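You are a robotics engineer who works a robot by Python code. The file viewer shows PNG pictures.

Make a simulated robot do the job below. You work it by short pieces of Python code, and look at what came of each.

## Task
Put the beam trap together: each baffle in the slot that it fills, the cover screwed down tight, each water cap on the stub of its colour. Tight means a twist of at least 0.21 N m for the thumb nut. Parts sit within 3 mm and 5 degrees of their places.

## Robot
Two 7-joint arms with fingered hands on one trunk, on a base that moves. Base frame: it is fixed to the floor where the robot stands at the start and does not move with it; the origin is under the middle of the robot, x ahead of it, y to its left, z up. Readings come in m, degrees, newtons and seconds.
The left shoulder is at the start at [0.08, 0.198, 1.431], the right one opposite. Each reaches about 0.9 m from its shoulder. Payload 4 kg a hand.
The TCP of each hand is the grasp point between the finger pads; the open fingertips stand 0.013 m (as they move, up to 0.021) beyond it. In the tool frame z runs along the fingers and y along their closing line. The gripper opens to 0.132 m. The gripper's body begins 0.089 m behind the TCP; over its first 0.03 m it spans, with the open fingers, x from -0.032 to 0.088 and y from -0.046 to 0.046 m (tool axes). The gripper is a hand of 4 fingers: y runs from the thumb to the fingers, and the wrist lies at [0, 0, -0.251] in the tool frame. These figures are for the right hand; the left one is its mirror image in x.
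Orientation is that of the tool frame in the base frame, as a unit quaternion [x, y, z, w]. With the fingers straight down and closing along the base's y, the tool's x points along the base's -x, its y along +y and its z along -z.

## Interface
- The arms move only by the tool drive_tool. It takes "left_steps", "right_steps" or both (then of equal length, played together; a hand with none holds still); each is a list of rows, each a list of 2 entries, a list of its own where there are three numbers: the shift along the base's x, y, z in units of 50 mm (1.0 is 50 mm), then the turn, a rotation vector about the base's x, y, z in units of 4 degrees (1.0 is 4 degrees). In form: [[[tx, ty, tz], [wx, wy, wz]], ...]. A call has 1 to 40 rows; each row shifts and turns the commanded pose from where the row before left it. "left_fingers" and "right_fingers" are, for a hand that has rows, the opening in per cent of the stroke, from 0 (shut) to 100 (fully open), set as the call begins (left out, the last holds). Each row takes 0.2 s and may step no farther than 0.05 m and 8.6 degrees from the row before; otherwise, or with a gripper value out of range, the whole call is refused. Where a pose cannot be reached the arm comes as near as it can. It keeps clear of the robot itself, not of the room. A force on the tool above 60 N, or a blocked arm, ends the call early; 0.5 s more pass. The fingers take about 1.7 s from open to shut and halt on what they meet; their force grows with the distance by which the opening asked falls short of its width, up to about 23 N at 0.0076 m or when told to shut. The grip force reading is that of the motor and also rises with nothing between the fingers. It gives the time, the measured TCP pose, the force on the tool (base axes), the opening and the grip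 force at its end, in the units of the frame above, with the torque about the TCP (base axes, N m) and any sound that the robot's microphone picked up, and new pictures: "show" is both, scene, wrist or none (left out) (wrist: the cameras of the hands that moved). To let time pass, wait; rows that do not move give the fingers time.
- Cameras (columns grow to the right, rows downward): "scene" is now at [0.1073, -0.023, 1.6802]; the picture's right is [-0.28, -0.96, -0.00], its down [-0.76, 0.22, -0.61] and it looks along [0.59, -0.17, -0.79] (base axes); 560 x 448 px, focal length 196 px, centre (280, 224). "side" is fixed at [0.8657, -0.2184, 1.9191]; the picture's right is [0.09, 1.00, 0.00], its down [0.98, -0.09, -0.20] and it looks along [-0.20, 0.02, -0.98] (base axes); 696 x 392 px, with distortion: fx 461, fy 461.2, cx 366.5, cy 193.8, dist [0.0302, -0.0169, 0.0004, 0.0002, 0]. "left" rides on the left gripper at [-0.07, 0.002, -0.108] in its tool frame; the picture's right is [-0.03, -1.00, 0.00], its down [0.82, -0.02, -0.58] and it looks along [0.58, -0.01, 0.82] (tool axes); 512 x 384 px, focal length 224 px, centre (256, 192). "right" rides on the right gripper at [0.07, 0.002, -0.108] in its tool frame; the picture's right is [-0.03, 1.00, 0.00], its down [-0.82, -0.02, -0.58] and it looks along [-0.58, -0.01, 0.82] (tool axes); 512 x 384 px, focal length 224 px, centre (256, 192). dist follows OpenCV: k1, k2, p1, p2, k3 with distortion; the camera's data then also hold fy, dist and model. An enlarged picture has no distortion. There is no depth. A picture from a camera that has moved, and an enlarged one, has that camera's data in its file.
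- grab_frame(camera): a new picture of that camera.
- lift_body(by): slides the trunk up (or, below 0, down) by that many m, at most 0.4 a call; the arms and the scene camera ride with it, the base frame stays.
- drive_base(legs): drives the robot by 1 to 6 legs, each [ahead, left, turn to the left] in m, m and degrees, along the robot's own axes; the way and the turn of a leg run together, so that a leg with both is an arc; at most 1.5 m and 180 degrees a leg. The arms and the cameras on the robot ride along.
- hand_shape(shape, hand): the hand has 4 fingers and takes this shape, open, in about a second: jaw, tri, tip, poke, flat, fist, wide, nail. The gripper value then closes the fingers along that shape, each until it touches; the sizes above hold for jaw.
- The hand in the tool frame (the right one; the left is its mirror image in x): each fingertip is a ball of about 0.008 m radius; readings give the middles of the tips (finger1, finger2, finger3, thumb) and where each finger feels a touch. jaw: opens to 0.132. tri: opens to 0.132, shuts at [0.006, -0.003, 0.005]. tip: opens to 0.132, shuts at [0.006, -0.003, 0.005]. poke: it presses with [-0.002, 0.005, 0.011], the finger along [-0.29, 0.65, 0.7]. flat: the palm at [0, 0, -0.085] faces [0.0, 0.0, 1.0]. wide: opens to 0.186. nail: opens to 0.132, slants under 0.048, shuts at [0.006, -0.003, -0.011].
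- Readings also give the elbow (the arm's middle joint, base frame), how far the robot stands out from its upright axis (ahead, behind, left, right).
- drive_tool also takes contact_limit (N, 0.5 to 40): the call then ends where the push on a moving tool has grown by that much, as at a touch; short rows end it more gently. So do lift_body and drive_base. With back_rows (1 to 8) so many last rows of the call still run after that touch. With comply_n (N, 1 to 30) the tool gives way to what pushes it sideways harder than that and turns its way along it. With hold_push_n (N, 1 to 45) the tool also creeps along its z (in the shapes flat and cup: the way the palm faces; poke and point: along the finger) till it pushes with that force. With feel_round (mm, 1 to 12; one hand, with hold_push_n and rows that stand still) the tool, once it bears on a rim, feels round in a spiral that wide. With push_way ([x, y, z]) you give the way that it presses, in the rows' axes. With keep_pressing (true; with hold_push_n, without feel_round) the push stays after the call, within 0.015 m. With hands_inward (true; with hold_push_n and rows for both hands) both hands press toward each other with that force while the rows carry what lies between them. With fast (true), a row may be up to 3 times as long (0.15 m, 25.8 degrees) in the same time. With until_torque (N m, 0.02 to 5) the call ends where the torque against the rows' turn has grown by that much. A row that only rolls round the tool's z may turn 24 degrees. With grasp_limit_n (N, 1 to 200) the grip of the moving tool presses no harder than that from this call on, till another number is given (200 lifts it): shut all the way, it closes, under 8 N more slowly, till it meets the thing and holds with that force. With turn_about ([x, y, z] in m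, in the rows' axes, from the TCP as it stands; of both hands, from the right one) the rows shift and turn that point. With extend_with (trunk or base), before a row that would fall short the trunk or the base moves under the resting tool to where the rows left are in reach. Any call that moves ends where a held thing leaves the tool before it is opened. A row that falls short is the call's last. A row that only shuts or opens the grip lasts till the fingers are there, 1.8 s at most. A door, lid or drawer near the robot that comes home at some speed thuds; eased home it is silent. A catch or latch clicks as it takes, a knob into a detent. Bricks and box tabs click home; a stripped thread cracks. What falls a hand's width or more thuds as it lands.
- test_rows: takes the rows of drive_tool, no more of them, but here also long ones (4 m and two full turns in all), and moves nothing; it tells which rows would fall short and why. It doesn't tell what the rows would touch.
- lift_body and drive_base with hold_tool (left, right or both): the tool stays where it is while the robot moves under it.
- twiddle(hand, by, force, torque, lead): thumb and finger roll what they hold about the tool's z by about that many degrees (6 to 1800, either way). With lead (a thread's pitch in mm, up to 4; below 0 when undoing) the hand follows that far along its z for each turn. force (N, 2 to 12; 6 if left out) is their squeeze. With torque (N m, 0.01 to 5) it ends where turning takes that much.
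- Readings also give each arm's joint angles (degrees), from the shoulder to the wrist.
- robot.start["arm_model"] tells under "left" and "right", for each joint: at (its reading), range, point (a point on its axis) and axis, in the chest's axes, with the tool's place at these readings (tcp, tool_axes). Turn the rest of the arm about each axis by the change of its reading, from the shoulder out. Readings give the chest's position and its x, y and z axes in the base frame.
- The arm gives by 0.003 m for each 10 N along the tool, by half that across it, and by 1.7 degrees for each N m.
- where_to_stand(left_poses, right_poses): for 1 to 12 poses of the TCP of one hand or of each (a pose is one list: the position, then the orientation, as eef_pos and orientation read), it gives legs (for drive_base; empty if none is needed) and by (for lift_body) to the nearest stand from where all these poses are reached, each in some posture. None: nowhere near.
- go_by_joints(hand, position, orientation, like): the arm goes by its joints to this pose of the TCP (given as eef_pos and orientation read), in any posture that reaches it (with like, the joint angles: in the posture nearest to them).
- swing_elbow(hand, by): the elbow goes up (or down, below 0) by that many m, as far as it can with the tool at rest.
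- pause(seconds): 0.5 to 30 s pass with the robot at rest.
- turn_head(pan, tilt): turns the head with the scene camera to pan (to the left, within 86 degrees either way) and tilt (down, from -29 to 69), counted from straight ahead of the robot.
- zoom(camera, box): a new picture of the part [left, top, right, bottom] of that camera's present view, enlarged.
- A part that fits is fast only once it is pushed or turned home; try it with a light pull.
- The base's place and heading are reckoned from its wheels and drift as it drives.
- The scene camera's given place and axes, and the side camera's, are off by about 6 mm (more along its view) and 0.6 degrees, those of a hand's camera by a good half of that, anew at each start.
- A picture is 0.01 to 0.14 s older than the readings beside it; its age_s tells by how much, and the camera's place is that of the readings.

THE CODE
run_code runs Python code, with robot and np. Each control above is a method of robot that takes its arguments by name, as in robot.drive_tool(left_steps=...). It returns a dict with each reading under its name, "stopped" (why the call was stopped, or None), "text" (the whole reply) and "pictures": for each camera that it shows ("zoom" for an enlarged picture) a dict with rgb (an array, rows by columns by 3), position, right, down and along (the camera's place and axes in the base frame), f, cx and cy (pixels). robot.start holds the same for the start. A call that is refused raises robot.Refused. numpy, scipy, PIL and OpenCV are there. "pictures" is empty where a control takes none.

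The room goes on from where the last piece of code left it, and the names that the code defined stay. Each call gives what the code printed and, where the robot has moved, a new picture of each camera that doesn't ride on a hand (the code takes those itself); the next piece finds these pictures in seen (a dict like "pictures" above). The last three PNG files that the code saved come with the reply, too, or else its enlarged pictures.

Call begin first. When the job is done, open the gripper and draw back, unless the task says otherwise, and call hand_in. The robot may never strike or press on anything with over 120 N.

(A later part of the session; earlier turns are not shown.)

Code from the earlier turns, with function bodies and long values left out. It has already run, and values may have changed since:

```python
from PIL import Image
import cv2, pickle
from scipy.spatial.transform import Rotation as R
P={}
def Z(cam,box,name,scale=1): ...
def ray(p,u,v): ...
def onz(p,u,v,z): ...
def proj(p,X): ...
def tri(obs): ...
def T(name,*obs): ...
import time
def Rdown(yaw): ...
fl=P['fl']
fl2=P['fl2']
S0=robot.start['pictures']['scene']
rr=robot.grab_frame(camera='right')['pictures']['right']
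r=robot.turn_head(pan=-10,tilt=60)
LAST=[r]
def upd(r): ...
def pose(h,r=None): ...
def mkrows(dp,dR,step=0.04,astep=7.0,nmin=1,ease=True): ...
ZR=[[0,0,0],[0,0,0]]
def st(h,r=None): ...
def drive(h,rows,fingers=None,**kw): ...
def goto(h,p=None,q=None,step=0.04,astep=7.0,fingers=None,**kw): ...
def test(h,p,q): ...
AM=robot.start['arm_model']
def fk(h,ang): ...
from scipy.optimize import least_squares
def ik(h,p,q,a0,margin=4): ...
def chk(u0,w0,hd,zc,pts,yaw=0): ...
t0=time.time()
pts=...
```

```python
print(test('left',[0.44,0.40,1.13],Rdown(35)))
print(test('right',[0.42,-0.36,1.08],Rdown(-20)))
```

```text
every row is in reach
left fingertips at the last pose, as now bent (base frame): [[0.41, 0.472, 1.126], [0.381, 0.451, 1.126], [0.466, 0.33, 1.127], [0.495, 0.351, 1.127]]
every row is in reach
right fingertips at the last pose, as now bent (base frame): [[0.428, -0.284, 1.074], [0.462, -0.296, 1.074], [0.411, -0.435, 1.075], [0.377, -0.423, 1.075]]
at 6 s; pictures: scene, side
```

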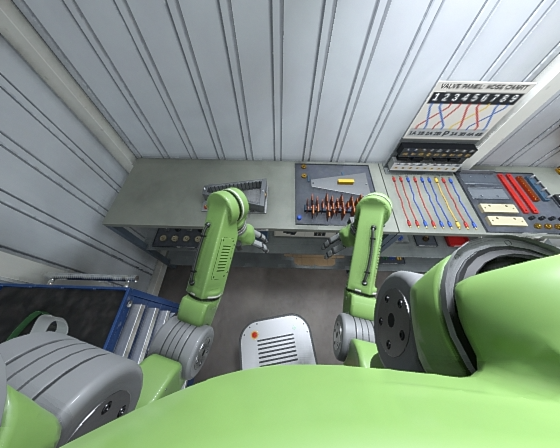

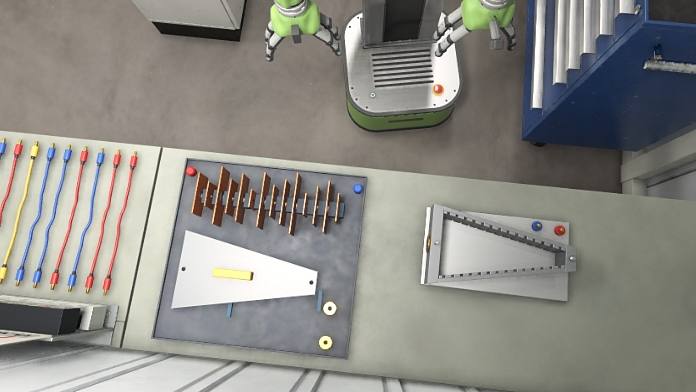

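```python
upd(robot.pause(seconds=0.5))
goto('left',[0.44,0.40,1.13],Rdown(35)); st('left')
goto('right',[0.42,-0.36,1.08],Rdown(-20)); st('right')
r=upd(robot.drive_base(legs=[[0.22,0.02,0],[0,0,18]])); print(r['text'])
```

```text
left t 10.5 p [0.4403 0.4004 1.1316] rpy [-0.14 -0.07 35.17] F [-0.6, 0.4, 0.2] M [0.01, -0.01, 0.03] gap 0.1319 gf 0.0 stop None
right t 12.7 p [ 0.4191 -0.3589  1.0783] rpy [ -0.09  -0.13 -19.92] F [-0.1, 0.0, 0.6] M [0.02, -0.07, 0.02] gap 0.1317 gf 0.0 stop None
t: 15.9
left_eef_pos: [0.5229, 0.5417, 1.1302]
left_orientation: [-0.452, 0.892, 0.0, -0.001]
left_wrist_force: [1.0, -0.2, 0.0]
left_moment: [0.0, -0.03, 0.04]
left_finger_gap: 0.1319
left_gripper_force: 0.0
left_shape: jaw
left_fingertips: [[-0.0183, 0.0735, 0.005], [0.0179, 0.0736, 0.0055], [0.0183, -0.074, 0.0053], [-0.018, -0.0743, 0.0042]]
left_joint angles: [29.5, -16.2, 94.1, 40.0, 106.3, 163.5, -158.2]
left_elbow: [0.3297, 0.329, 1.2738]
right_eef_pos: [0.7446, -0.1866, 1.0782]
right_orientation: [0.013, 1.0, -0.001, 0.001]
right_wrist_force: [-0.3, -0.5, 0.1]
right_moment: [-0.05, 0.02, -0.01]
right_finger_gap: 0.1317
right_gripper_force: 0.1
right_shape: jaw
right_fingertips: [[0.0177, 0.074, 0.0048], [-0.0176, 0.0743, 0.005], [-0.0181, -0.0728, 0.0052], [0.0181, -0.074, 0.0051]]
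right_joint angles: [25.6, -27.6, 86.3, 57.7, 67.8, -157.0, -27.7]
right_elbow: [0.4549, -0.1477, 1.2258]
trunk travel left (down, up): [-0.842, -0.002]
robot x, y, heading: [0.2309, 0.0224, 18.5]
stands out: [0.523, 0.275, 0.483, 0.447]
chest position: [0.2358, 0.0223, 1.4324]
chest axes: [[0.9478, 0.3188, -0.0025], [-0.3188, 0.9478, 0.0005], [0.0025, 0.0004, 1.0]]
head pan, tilt: [-10.0, 60.1]
at 16 s; pictures: scene, side
```

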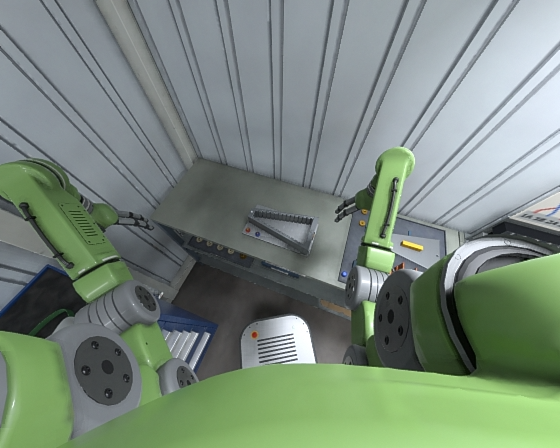

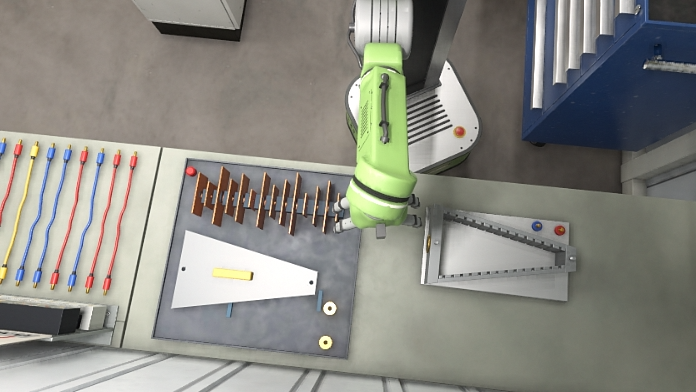

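```python
p=Z('scene',[210,250,370,378],'g',2)
rr=robot.grab_frame(camera='right')['pictures']['right']; Image.fromarray(rr['rgb']).resize((1024,768),Image.BICUBIC).save('rr.png')
Z('side',[320,130,460,250],'h',2);
```

```text
at 16 s; pictures: g.png, rr.png, h.png
```

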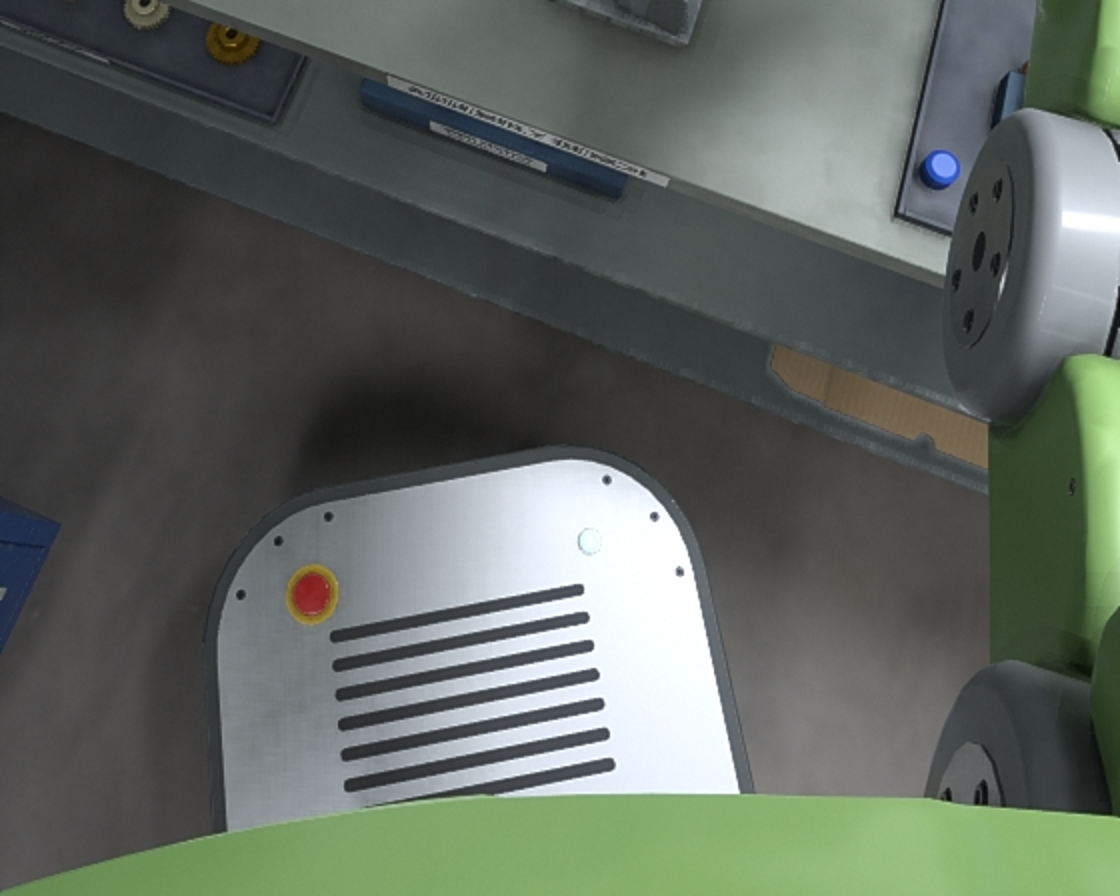

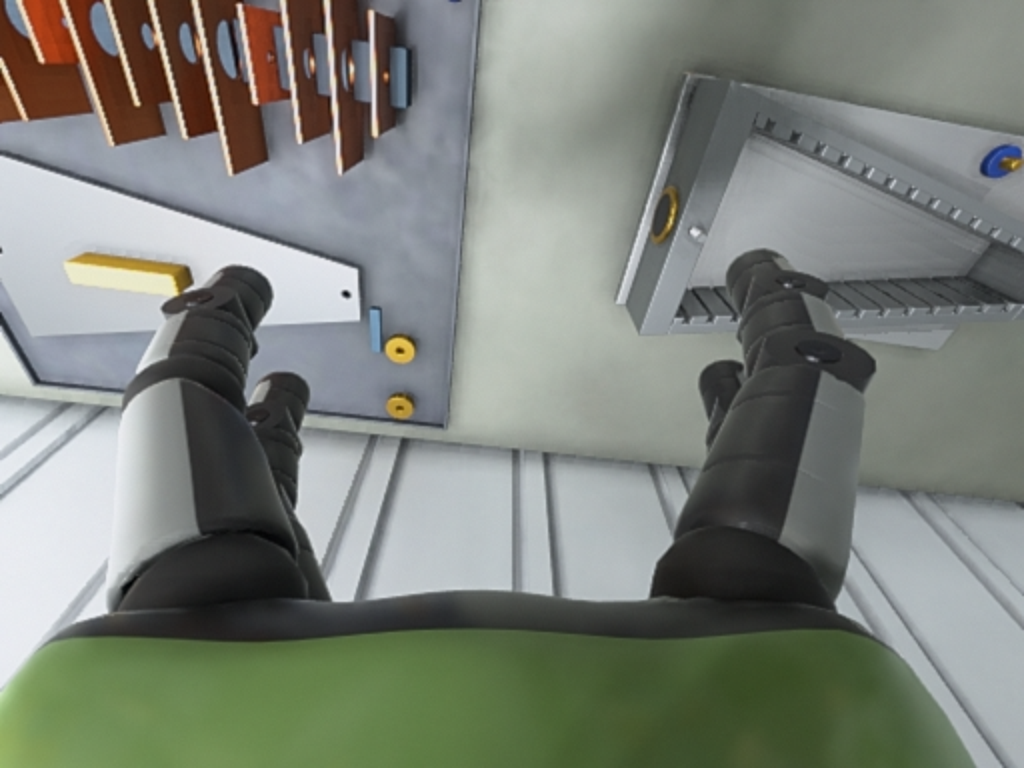

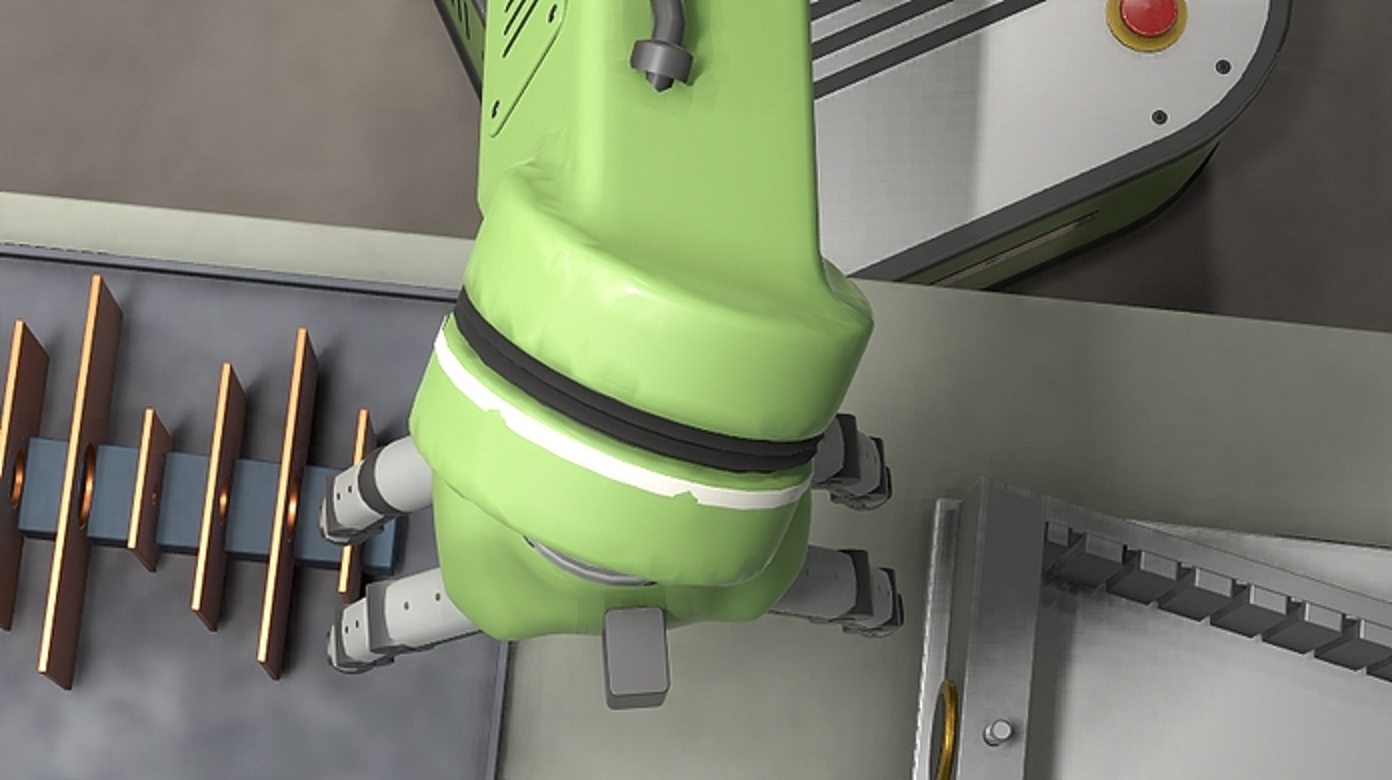

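```python
r=upd(robot.drive_base(legs=[[0.060,-0.018,0]])); print(r['stopped'],r['robot x, y, heading'])
r=upd(robot.lift_body(by=-0.09)); print(r['text'])
r=drive('right',[ZR],fingers=7); st('right'); print(r['right_fingertips'])
def G(h,name,scale=2):
    p=robot.grab_frame(camera=h)['pictures'][h]; P[name]=p
    im=Image.fromarray(p['rgb']); im.resize((int(im.width*scale),int(im.height*scale)),Image.BICUBIC).save(name+'.png'); return p
G('right','rr');
```

```text
None [0.2949, 0.0223, 18.6]
t: 19.2
left_eef_pos: [0.5871, 0.5442, 1.0416]
left_orientation: [-0.451, 0.892, -0.001, 0.0]
left_wrist_force: [0.9, 0.2, 0.2]
left_moment: [-0.04, 0.0, 0.02]
left_finger_gap: 0.1319
left_gripper_force: 0.0
left_shape: jaw
left_fingertips: [[-0.0183, 0.0735, 0.005], [0.0179, 0.0736, 0.0055], [0.0183, -0.074, 0.0053], [-0.018, -0.0743, 0.0042]]
left_joint angles: [29.5, -16.0, 92.7, 41.4, 105.9, 164.0, -158.6]
left_elbow: [0.3944, 0.3329, 1.183]
right_eef_pos: [0.8094, -0.1827, 0.9889]
right_orientation: [0.013, 1.0, -0.001, 0.002]
right_wrist_force: [-0.6, 0.6, -0.2]
right_moment: [0.02, 0.02, 0.01]
right_finger_gap: 0.1317
right_gripper_force: 0.0
right_shape: jaw
right_fingertips: [[0.0177, 0.074, 0.0048], [-0.0176, 0.0743, 0.005], [-0.0181, -0.0728, 0.0052], [0.0181, -0.074, 0.0051]]
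right_joint angles: [25.5, -26.9, 84.4, 59.0, 68.1, -157.4, -27.3]
right_elbow: [0.5191, -0.1469, 1.1375]
trunk travel left (down, up): [-0.752, 0.088]
robot x, y, heading: [0.2946, 0.0222, 18.6]
stands out: [0.523, 0.275, 0.483, 0.446]
chest position: [0.2989, 0.0251, 1.347]
chest axes: [[0.9481, 0.3181, -0.0016], [-0.3181, 0.9481, -0.0001], [0.0015, 0.0006, 1.0]]
head pan, tilt: [-10.0, 60.1]
right t 22.1 p [ 0.8096 -0.1826  0.9884] rpy [-0.11 -0.23 -1.49] F [1.4, -0.9, -0.1] M [0.0, 0.01, -0.02] gap 0.0084 gf 0.0 stop None
[[0.0178, 0.0117, 0.0054], [-0.0184, 0.0123, 0.0055], [-0.0184, -0.012, 0.0049], [0.0182, -0.0122, 0.0049]]
at 22 s; pictures: scene, side, rr.png
```

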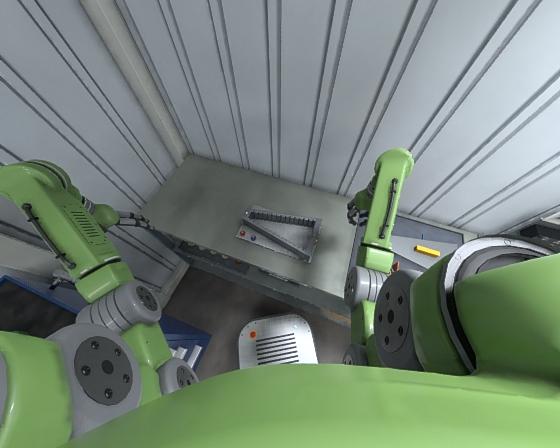

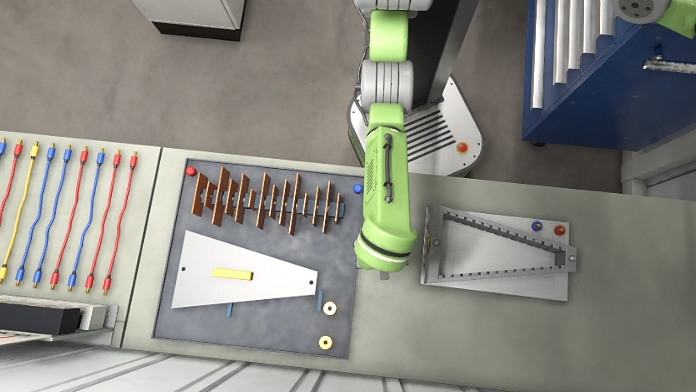

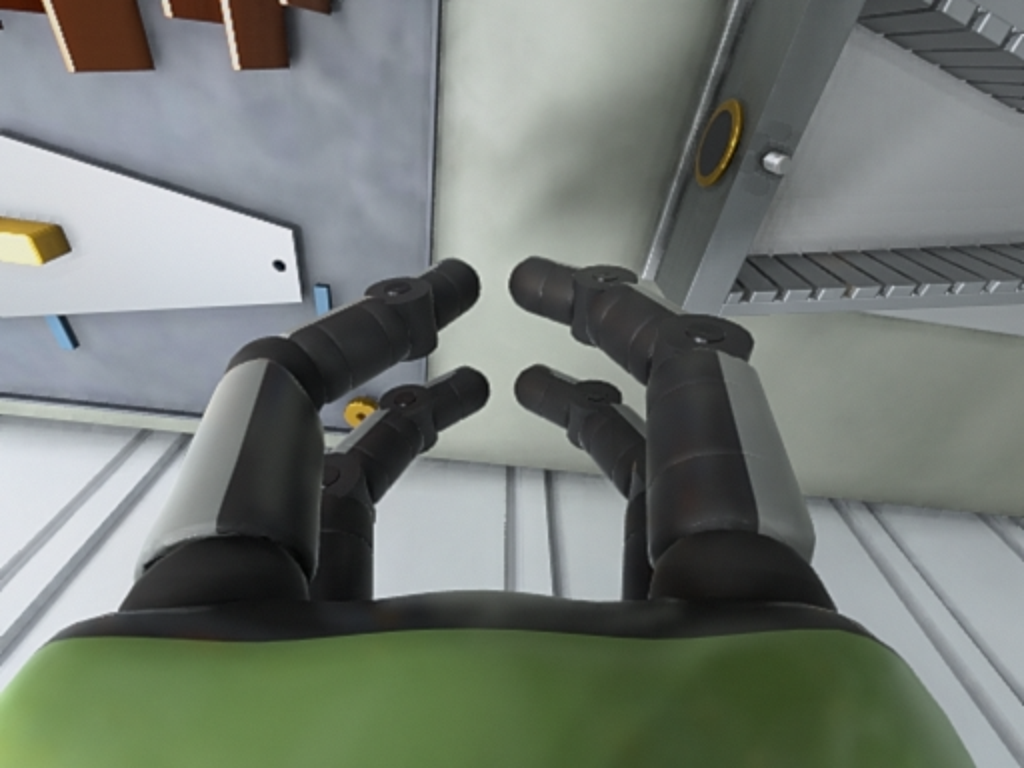

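```python
def tcam(p,h='right',r=None):
    # picture's camera in tool frame
    P_,Q_=pose(h,r); Qi=Q_.inv()
    d=dict(p); d['position']=Qi.apply(p['position']-P_)
    for k in ('right','down','along'): d[k]=Qi.apply(p[k])
    return d
def onplane(p,u,v,n,c):
    d=ray(p,u,v); n=np.array(n,float); return p['position']+d*(c-p['position']@n)/(d@n)
tc=tcam(P['rr']); print({k:v for k,v in tc.items() if k!='rgb'})
for u,v,x in [(536,284,.018),(455,283,.018),(603,280,.026),(703,333,.027),(398,291,.026),(535,387,-.018),(468,386,-.018),(598,396,-.010),(403,400,-.010),(330,476,-.009)]:
    print(u,v,onplane(tc,u/2,v/2,[1,0,0],x))
Z('right',[150,110,370,240],'f1',2)
# rectified view of the plane x=0.018
def rect(p,org,ex,ey,W,H,s):
    jj,ii=np.meshgrid(np.arange(W),np.arange(H))
    X=np.array(org)+ (jj[...,None]-W/2)*s*np.array(ex)+(ii[...,None]-H/2)*s*np.array(ey)
    uv=proj(p,X).astype(np.float32)
    return cv2.remap(p['rgb'],uv[...,0]-0.5,uv[...,1]-0.5,cv2.INTER_CUBIC)
im=rect(tcam(P['f1']),[0.018,0,-0.015],[0,1,0],[0,0,1],1200,800,0.0001).copy()
for k in range(-6,7): cv2.line(im,(600+100*k,0),(600+100*k,800),(255,0,0),1)
for k in range(-5,3): cv2.line(im,(0,550+100*k),(1200,550+100*k),(255,0,0),1)
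Image.fromarray(im).save('rect.png')
```

```text
{'position': array([ 0.0723,  0.0009, -0.1092]), 'right': array([-0.0249,  0.9997,  0.0001]), 'down': array([-0.8155, -0.0203, -0.5785]), 'along': array([-0.5782, -0.0145,  0.8158]), 'f': 223.7, 'cx': 256.0, 'cy': 192.0, 'age_s': 0.078}
536 284 [0.018  0.0069 0.02  ]
455 283 [ 0.018  -0.0182  0.0223]
603 280 [0.026  0.0237 0.0026]
703 333 [ 0.027   0.0388 -0.0286]
398 291 [ 0.026  -0.0296 -0.0015]
535 387 [-0.018   0.0066  0.0162]
468 386 [-0.018  -0.0167  0.0176]
598 396 [-0.01    0.025  -0.0003]
403 400 [-0.01   -0.0345 -0.0004]
330 476 [-0.009  -0.0461 -0.0322]
at 22 s; pictures: f1.png, rect.png
```

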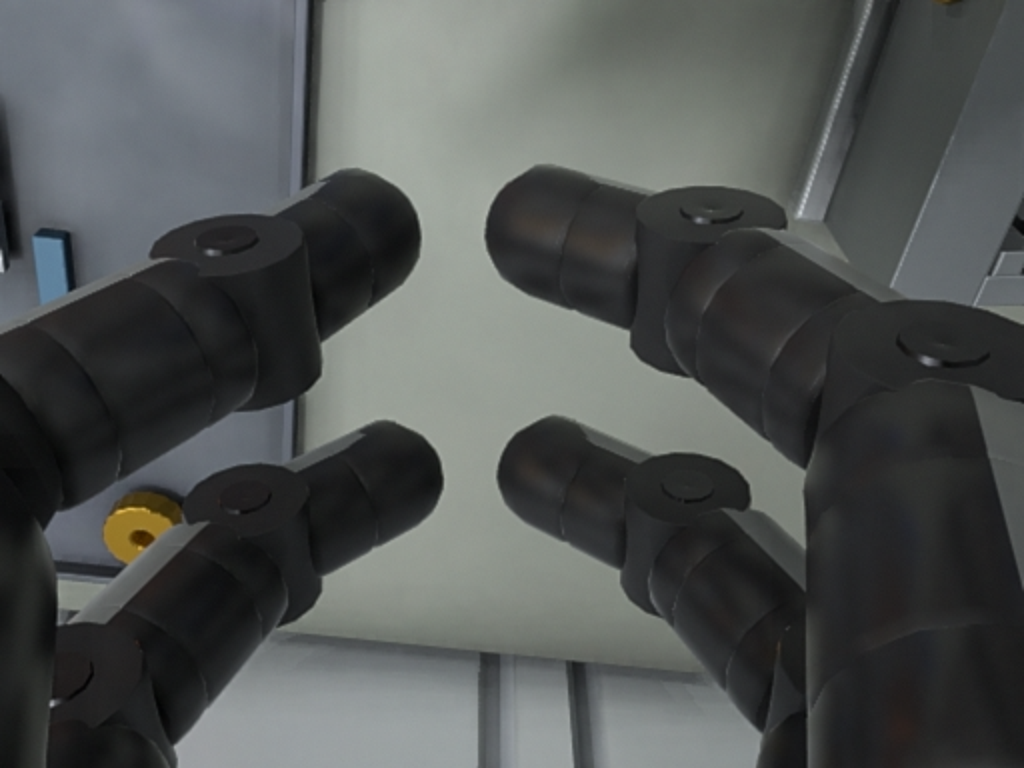

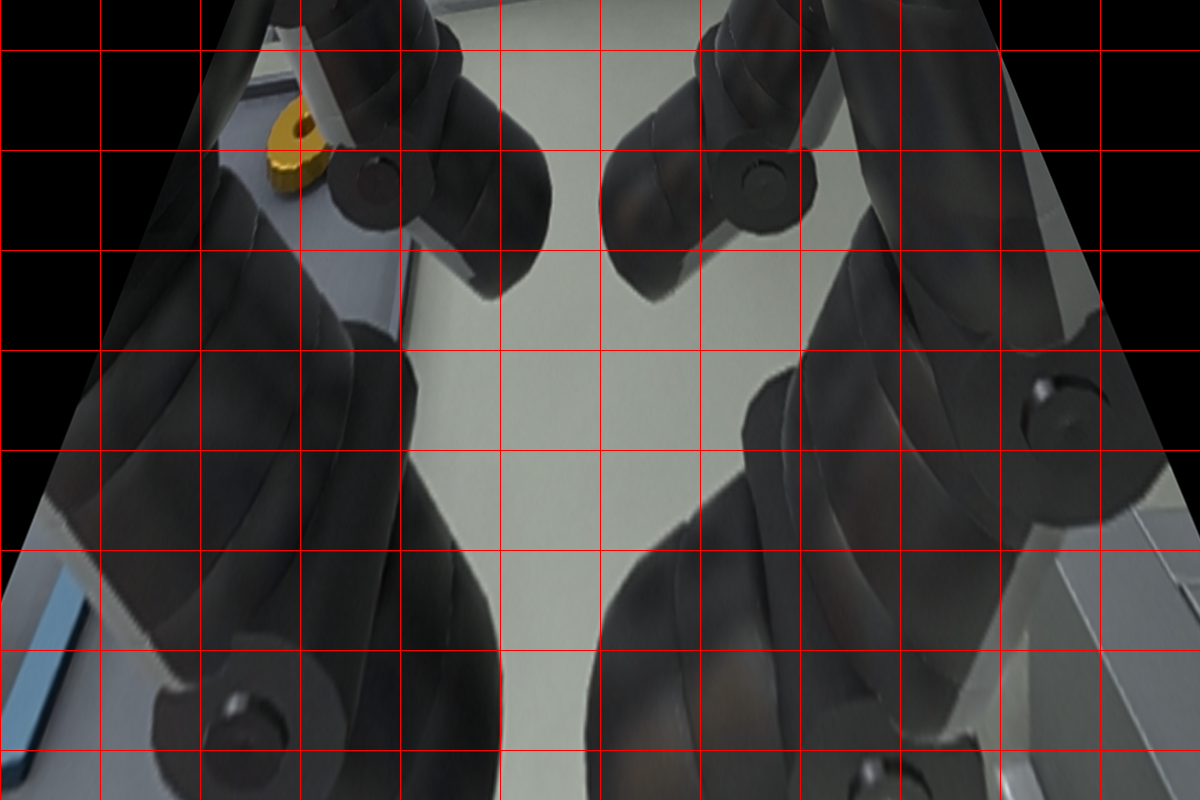

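```python
YAW=-11.2
RB=R.from_euler('z',YAW,degrees=True)
def B(u,w,z): return RB.apply([u,w,z])
def toB(p): return RB.inv().apply(p)
r=robot.grab_frame(camera='right'); print(r.keys())
goto('right',B(0.775,0.15,0.96),Rdown(YAW),fingers=100); st('right')
p=G('right','v0'); print({k:v for k,v in tcam(p).items() if k!='rgb'})
upd(robot.pause(seconds=1)); st('right')
p=G('right','v0'); print({k:v for k,v in tcam(p).items() if k!='rgb'})
goto('right',B(0.775,0.27,0.92),Rdown(YAW)); st('right')
p=G('right','v1'); print({k:v for k,v in tcam(p).items() if k!='rgb'})
upd(robot.pause(seconds=1)); st('right')
p=G('right','v1'); print({k:v for k,v in tcam(p).items() if k!='rgb'})
```

```text
dict_keys(['stopped', 'text', 'taken', 'pictures'])
right t 24.7 p [ 0.789  -0.0025  0.9611] rpy [ -0.01   0.11 -11.02] F [-0.6, -0.6, -0.5] M [0.01, 0.01, 0.05] gap 0.1303 gf 0.1 stop None
{'position': array([ 0.0716, -0.0004, -0.11  ]), 'right': array([-0.0234,  0.9997,  0.0007]), 'down': array([-0.8159, -0.0187, -0.5779]), 'along': array([-0.5778, -0.0141,  0.8161]), 'f': 223.7, 'cx': 256.0, 'cy': 192.0, 'age_s': 0.078}
right t 25.7 p [ 0.7891 -0.0031  0.9618] rpy [ -0.01   0.11 -11.02] F [0.2, -0.9, -0.6] M [0.02, 0.03, 0.0] gap 0.1303 gf 0.0 stop None
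{'position': array([ 0.0702,  0.0021, -0.1089]), 'right': array([-0.0244,  0.9997,  0.0006]), 'down': array([-0.8148, -0.0196, -0.5793]), 'along': array([-0.5792, -0.0146,  0.8151]), 'f': 223.7, 'cx': 256.0, 'cy': 192.0, 'age_s': 0.078}
right t 27.5 p [0.8133 0.1146 0.9196] rpy [ -0.13   0.1  -11.02] F [-0.1, -0.7, -0.2] M [0.02, 0.0, 0.02] gap 0.1303 gf 0.0 stop None
{'position': array([ 0.0711,  0.0007, -0.1081]), 'right': array([-0.0247,  0.9997,  0.0002]), 'down': array([-0.8161, -0.02  , -0.5776]), 'along': array([-0.5775, -0.0144,  0.8163]), 'f': 223.7, 'cx': 256.0, 'cy': 192.0, 'age_s': 0.095}
right t 28.5 p [0.8136 0.1145 0.9197] rpy [ -0.01   0.11 -11.02] F [-1.4, -1.0, 0.1] M [-0.03, 0.0, -0.02] gap 0.1303 gf 0.1 stop None
{'position': array([ 0.0712,  0.0007, -0.1081]), 'right': array([-0.0247,  0.9997,  0.0013]), 'down': array([-0.8157, -0.0194, -0.5782]), 'along': array([-0.578 , -0.0153,  0.8159]), 'f': 223.7, 'cx': 256.0, 'cy': 192.0, 'age_s': 0.095}
at 28 s; pictures: scene, side, v0.png, v1.png
```

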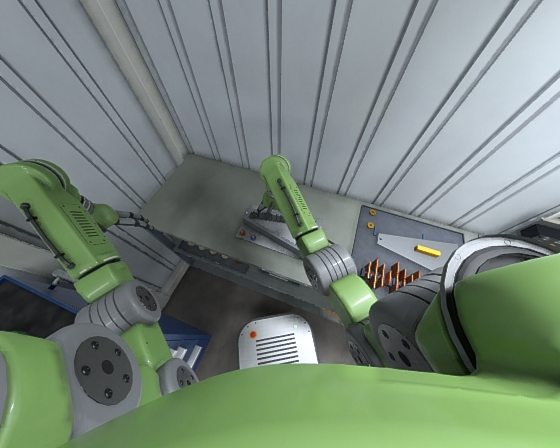

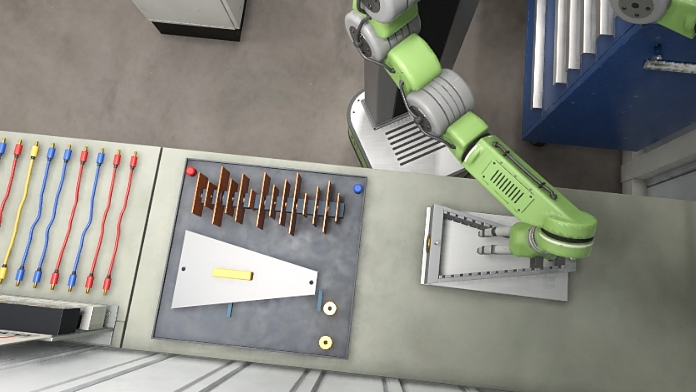

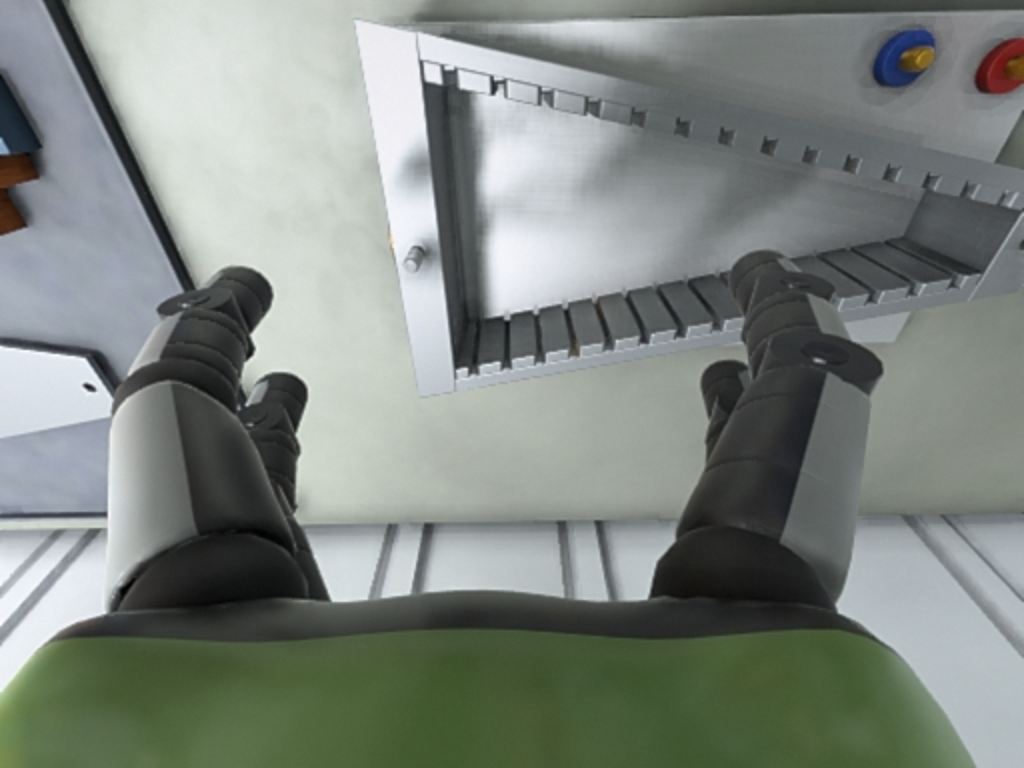

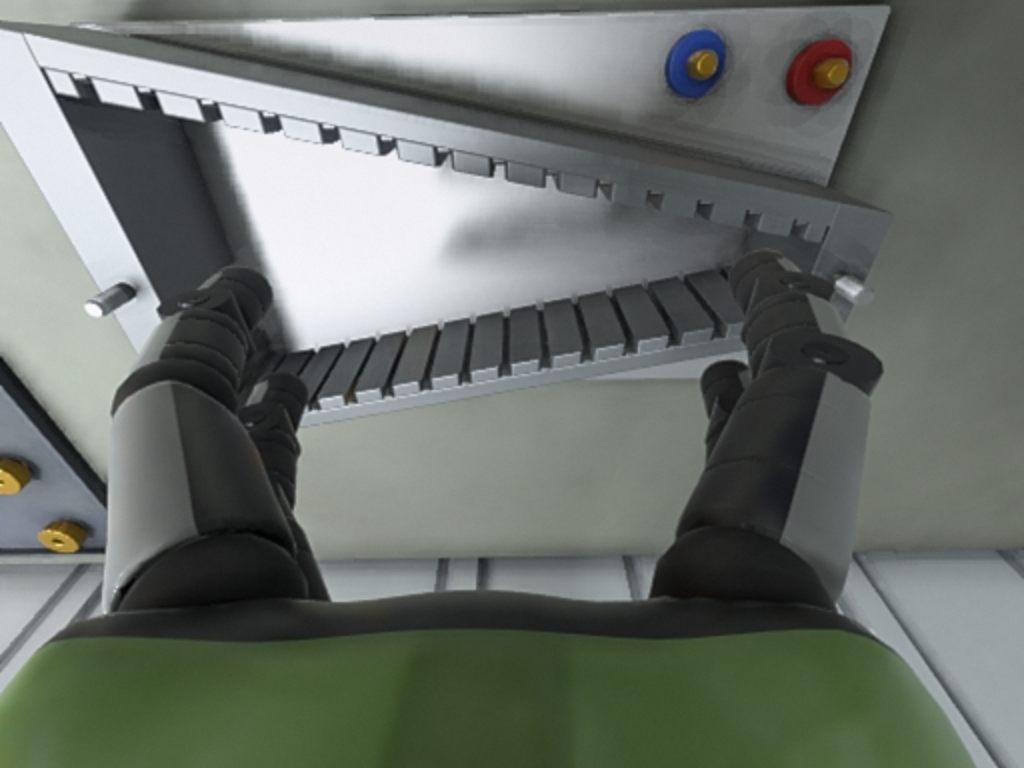

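```python
Z('right',[180,45,290,125],'z1',2); Z('right',[190,140,320,230],'z2',2); Z('right',[0,0,150,110],'z3',2);
```

```text
at 28 s; pictures: z1.png, z2.png, z3.png
```

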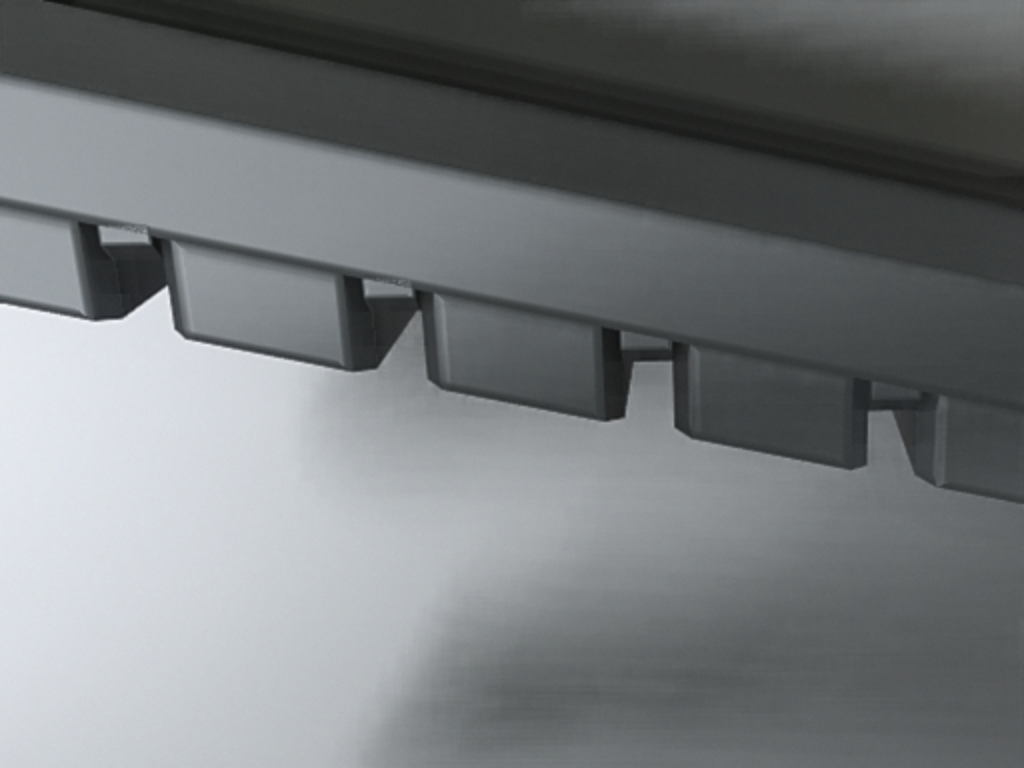

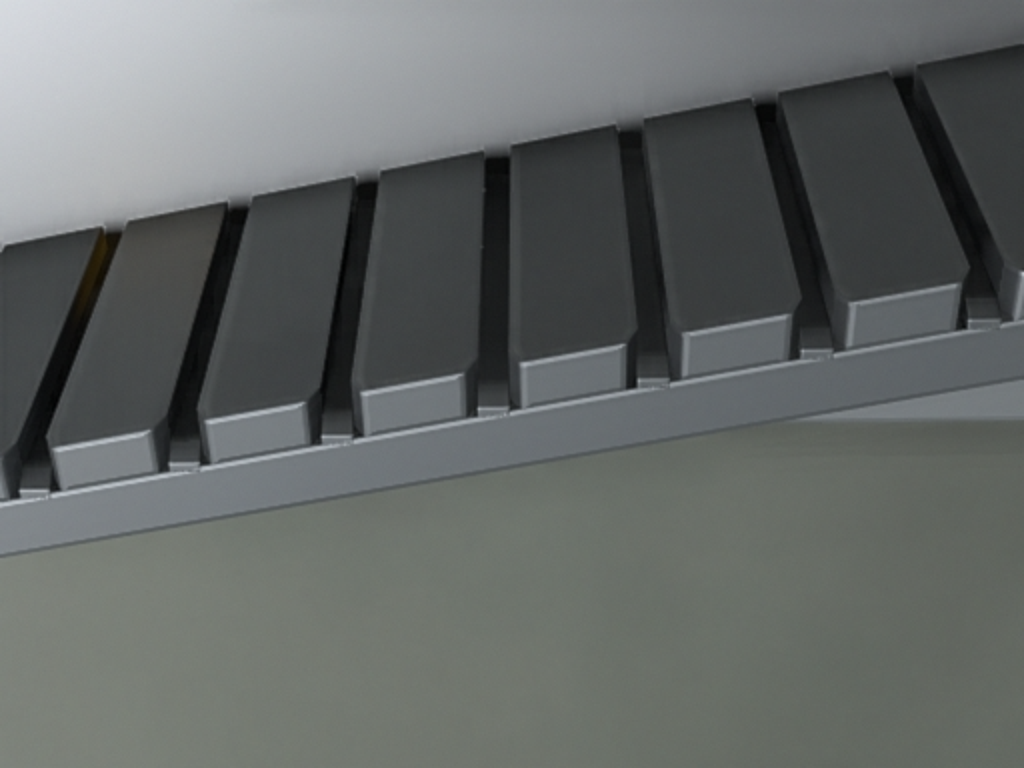

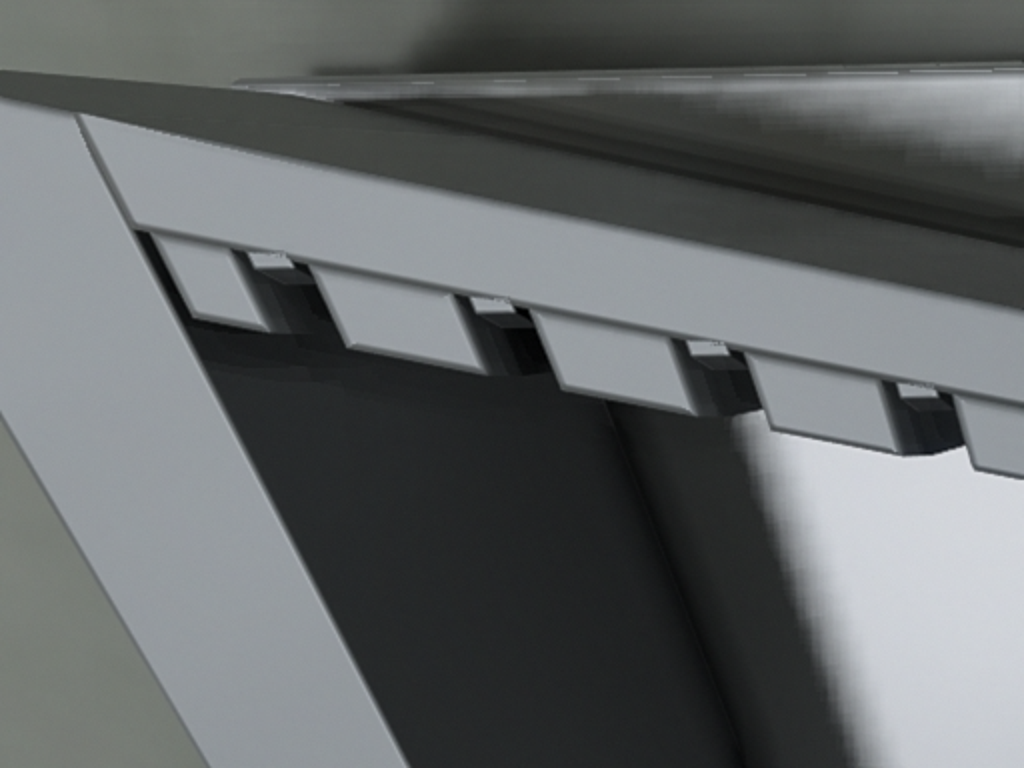

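```python
MR=R.from_matrix(np.array([[-0.0243,0.9997,0.0005],[-0.8155,-0.0195,-0.5784],[-0.5782,-0.0146,0.8158]]).T); MP=np.array([0.07,0.002,-0.108])
def camR(p): return R.from_matrix(np.array([p['right'],p['down'],p['along']]).T)
def tool_from_pic(p):
    Q=camR(p)*MR.inv(); return p['position']-Q.apply(MP),Q
def rpy(q): return (q*R.from_quat([0,1,0,0]).inv()).as_euler('xyz',degrees=True)
def both():
    p=robot.grab_frame(camera='right')['pictures']['right']; a,b=tool_from_pic(p); c,d=pose('right')
    print(toB(c)*1000,np.round(rpy(d),2),'| pic',toB(a)*1000,np.round(rpy(b),2),LAST[0]['chest position'])
for i in range(3):
    upd(robot.pause(seconds=0.5)); both()
for i in range(8):
    drive('right',mkrows(B(0,0.004*(-1)**i,0),[0,0,0])); both()
    upd(robot.pause(seconds=0.5)); both()
```

```text
[775.8653 270.3484 919.8   ] [ -0.01   0.11 -11.02] | pic [774.6767 268.9695 919.7466] [ -0.05   0.13 -11.04] [0.2997, 0.0264, 1.3441]
[775.8653 270.3484 919.8   ] [ -0.01   0.11 -11.02] | pic [774.6916 268.9707 919.7562] [ -0.05   0.12 -11.04] [0.2997, 0.0264, 1.3441]
[775.8653 270.3484 919.8   ] [ -0.01   0.11 -11.02] | pic [774.6623 269.0687 919.7498] [ -0.05   0.12 -11.04] [0.2997, 0.0264, 1.3441]
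[775.8925 274.3295 919.2   ] [  0.     0.   -11.02] | pic [775.3792 272.3527 920.227 ] [ -0.01   0.06 -11.02] [0.2988, 0.026, 1.3449]
[775.912  274.2315 919.6   ] [  0.     0.   -11.02] | pic [775.3757 272.2555 920.6122] [ -0.01   0.07 -11.02] [0.2988, 0.0259, 1.3449]
[776.0411 269.9755 919.5   ] [ -0.01   0.11 -11.02] | pic [775.2722 268.2846 920.277 ] [ -0.01   0.1  -11.09] [0.2986, 0.0257, 1.3449]
[776.179  270.3086 919.7   ] [ -0.01   0.11 -11.02] | pic [775.4367 268.5995 920.3945] [ -0.02   0.09 -11.09] [0.2987, 0.0259, 1.3449]
[776.9308 273.7196 918.8   ] [  0.     0.   -11.02] | pic [774.8043 273.2656 920.5487] [  0.03   0.04 -11.16] [0.2989, 0.026, 1.3449]
[776.7734 273.4846 918.7   ] [  0.     0.   -11.02] | pic [774.7544 272.9627 920.442 ] [  0.04   0.05 -11.16] [0.2988, 0.0259, 1.3449]
[775.1786 270.2125 919.7   ] [ -0.01   0.11 -11.02] | pic [775.4775 268.9765 919.8798] [  0.08   0.1  -11.12] [0.2986, 0.0257, 1.3449]
[775.5127 270.5844 919.9   ] [ -0.01   0.11 -11.02] | pic [775.814  269.4379 920.0941] [  0.08   0.08 -11.12] [0.2988, 0.0259, 1.3449]
[777.601  275.4834 919.6   ] [ -0.01   0.11 -11.02] | pic [775.5582 273.4654 919.5738] [  0.07   0.18 -11.05] [0.2989, 0.0261, 1.3449]
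[777.3455 275.2289 919.6   ] [  0.     0.   -11.02] | pic [775.3313 273.1562 919.579 ] [  0.09   0.18 -11.05] [0.2987, 0.0258, 1.3449]
[775.8255 270.0347 918.9   ] [ -0.01   0.11 -11.02] | pic [775.1081 268.8258 920.2818] [  0.07   0.09 -11.08] [0.2986, 0.0257, 1.3449]
[776.0022 270.1717 919.    ] [ -0.01   0.11 -11.02] | pic [775.2525 269.0327 920.3739] [  0.06   0.1  -11.08] [0.2987, 0.0258, 1.3449]
[775.7954 274.82   920.3   ] [  0.     0.   -11.02] | pic [774.0145 271.652  920.4858] [ -0.11   0.18 -11.08] [0.2988, 0.026, 1.3449]
[775.7362 274.6044 920.2   ] [ -0.01   0.11 -11.02] | pic [773.9407 271.4612 920.376 ] [ -0.1    0.19 -11.09] [0.2988, 0.0258, 1.3449]
[775.6477 269.3879 919.3   ] [  0.     0.   -11.02] | pic [774.3555 267.6287 920.1924] [ -0.01   0.17 -11.08] [0.2987, 0.0257, 1.3449]
[775.8051 269.6229 919.2   ] [ -0.01   0.11 -11.02] | pic [774.565  267.9192 920.0764] [ -0.04   0.18 -11.08] [0.2988, 0.0259, 1.3449]
at 39 s; pictures: scene, side
```

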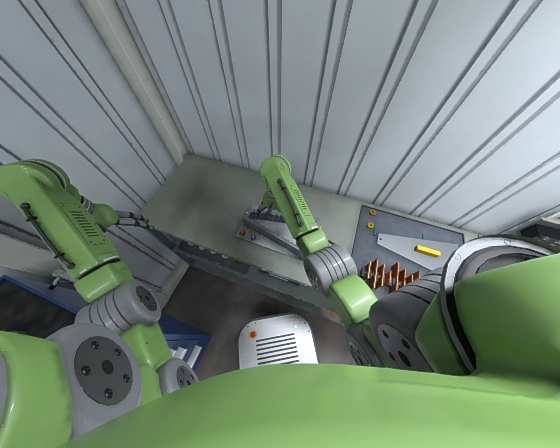

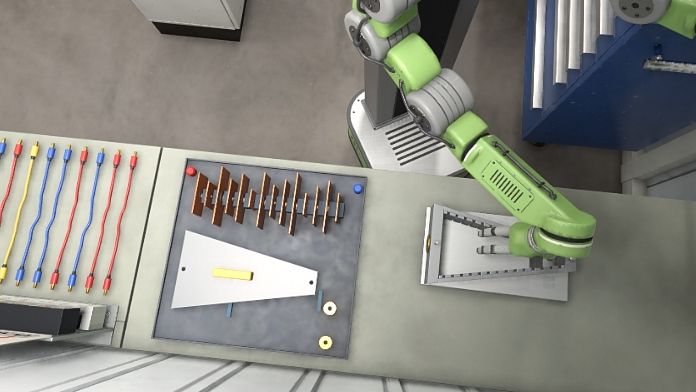

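```python
CMD={}
def sync(h):
    CMD[h]=pose(h)
def drive(h,rows,fingers=None,**kw):
    a={h+'_steps':rows}
    if fingers is not None: a[h+'_fingers']=float(fingers)
    r=upd(robot.drive_tool(**a,**kw))
    if r['stopped'] or any(k in kw for k in('hold_push_n','comply_n')):
        if r['stopped']: print('STOPPED:',r['stopped'])
        sync(h)
    else:
        p,q=CMD[h]
        for t,w in rows:
            p=p+np.array(t)*0.05; q=R.from_rotvec(np.array(w)*4,degrees=True)*q
        CMD[h]=(p,q)
        e=np.linalg.norm(pose(h)[0]-p)
        if e>0.006: print('OFF by',e, r['text'][:300]); 
    return r
def goto(h,p=None,q=None,step=0.04,astep=7.0,fingers=None,tail=0,**kw):
    p0,q0=CMD[h]
    p=p0 if p is None else np.array(p,float); q=q0 if q is None else q
    rows=mkrows(p-p0,q*q0.inv(),step,astep)+[ZR]*tail
    while len(rows)>40:
        r=drive(h,rows[:36],fingers,**kw); rows=rows[36:]
        if r['stopped']: return r
    return drive(h,rows,fingers,**kw)
CMD['right']=(B(0.7759,0.2700,0.9195),Rdown(-11.05)); sync('left')
def Rb(yaw=0,ru=0,rw=0):  # orientation in bench axes
    return RB*R.from_euler('xyz',[ru,rw,yaw],degrees=True)*R.from_quat([0,1,0,0])
VIEWS=[]
def view(zooms=()):
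    p=robot.grab_frame(camera='right')['pictures']['right']
    v=dict(p=p,tcp=pose('right'),cmd=CMD['right'],z=[robot.zoom(camera='right',box=b)['pictures']['zoom'] for b in zooms])
    return v
ZB=[[0,0,256,192],[128,0,384,192],[256,0,512,192],[128,96,384,288]]
for (u,w,z,yaw,ru,rw) in [(0.775,0.27,0.92,0,0,0),(0.76,0.27,0.97,0,0,0),(0.775,0.20,0.90,0,0,0),(0.775,0.34,0.90,0,0,0),(0.775,0.40,0.93,0,0,0),(0.775,0.14,0.93,0,0,0),
      (0.775,0.24,0.93,40,0,0),(0.775,0.28,0.93,80,0,0),(0.775,0.28,0.93,-40,0,0),(0.775,0.28,0.93,-80,0,0),(0.775,0.26,0.93,0,18,0),(0.775,0.26,0.93,0,-15,0),(0.78,0.26,0.93,0,0,-18),(0.77,0.26,0.93,0,0,15),(0.775,0.27,0.92,0,0,0)]:
    tx=test('right',B(u,w,z),Rb(yaw,ru,rw))
    if not tx.startswith('every'): print('skip',u,w,z,yaw,ru,rw,tx[:150]); continue
    goto('right',B(u,w,z),Rb(yaw,ru,rw),tail=3); VIEWS.append(view(ZB))
    print(np.round((toB(pose('right')[0])-[u,w,z])*1000,1),np.round((RB.inv()*pose('right')[1]*Rb(yaw,ru,rw).inv()*RB).as_rotvec(degrees=True),2),LAST[0]['right_joint angles'])
def sheet(ims,cols,name,scale=1):
    h,w=ims[0].shape[:2]; rows=(len(ims)+cols-1)//cols
    S=np.zeros((rows*h,cols*w,3),np.uint8)
    for i,im in enumerate(ims): S[i//cols*h:i//cols*h+im.shape[0],i%cols*w:i%cols*w+im.shape[1]]=im
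    if scale!=1: S=cv2.resize(S,None,fx=scale,fy=scale,interpolation=cv2.INTER_AREA if scale<1 else cv2.INTER_CUBIC)
    Image.fromarray(S).save(name+'.png')
sheet([v['p']['rgb'][:300] for v in VIEWS],4,'sheet',0.75)
```

```text
[ 1.5 -0.4  1.1] [-0.14  0.22 -0.28] [-15.0, -6.6, 69.5, 41.3, 47.9, -131.3, 3.0]
[ 0.1 -0.5  3.7] [-0.14  0.22 -0.28] [-16.5, -10.1, 81.2, 38.1, 54.3, -140.5, 10.9]
[ 0.8  0.2 -0.4] [-0.14  0.22 -0.28] [-8.1, -19.2, 72.8, 51.0, 48.3, -131.9, -3.6]
[-1.6 -0.4  0. ] [-0.14  0.22 -0.28] [-20.8, 8.7, 58.0, 32.4, 42.6, -123.0, 3.5]
[-0.2 -1.2  0. ] [-0.14  0.22 -0.28] [-24.7, 25.0, 49.2, 23.5, 41.4, -120.8, 6.1]
[-1.  -0.8 -1. ] [-0.14  0.22 -0.28] [-0.8, -30.4, 83.2, 55.8, 53.6, -139.4, -5.6]
[-0.8  0.3 -2.3] [ 0.   0.  -0.2] [-12.4, -11.7, 71.1, 49.4, 53.3, -139.3, -34.2]
[ 1.7 -1.   0.7] [ 0.24  0.08 -0.5 ] [-15.7, -1.7, 61.4, 50.0, 55.2, -141.2, -69.1]
[-1.1 -1.6 -0.2] [-0.17 -0.19 -0.5 ] [-16.2, -6.9, 80.4, 28.5, 45.2, -127.5, 41.7]
[-0.3 -1.  -1. ] [-0.16 -0.03 -0.42] [-16.0, -7.3, 85.8, 20.5, 42.5, -123.1, 78.8]
[-0.3  0.5 -0.3] [-0.1   0.22 -0.5 ] [-6.1, -23.6, 79.9, 50.5, 54.3, -118.0, -10.9]
[-0.3  1.   0.2] [-0.12 -0.14 -0.36] [-19.7, 4.3, 74.1, 19.6, 43.9, -140.5, 11.6]
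[-0.7 -0.5  0.2] [ 0.19 -0.02 -0.27] [-21.5, -22.1, 76.0, 54.6, 26.3, -119.0, -1.2]
[0.4 0.3 0.2] [ 0.15 -0.21 -0.16] [-9.3, 3.2, 76.3, 18.0, 63.6, -139.6, 5.1]
[ 0.5  2.8 -1. ] [-0.11 -0.01 -0.05] [-15.3, -7.6, 76.1, 34.4, 46.3, -129.1, 1.5]
at 71 s; pictures: scene, side, sheet.png
```

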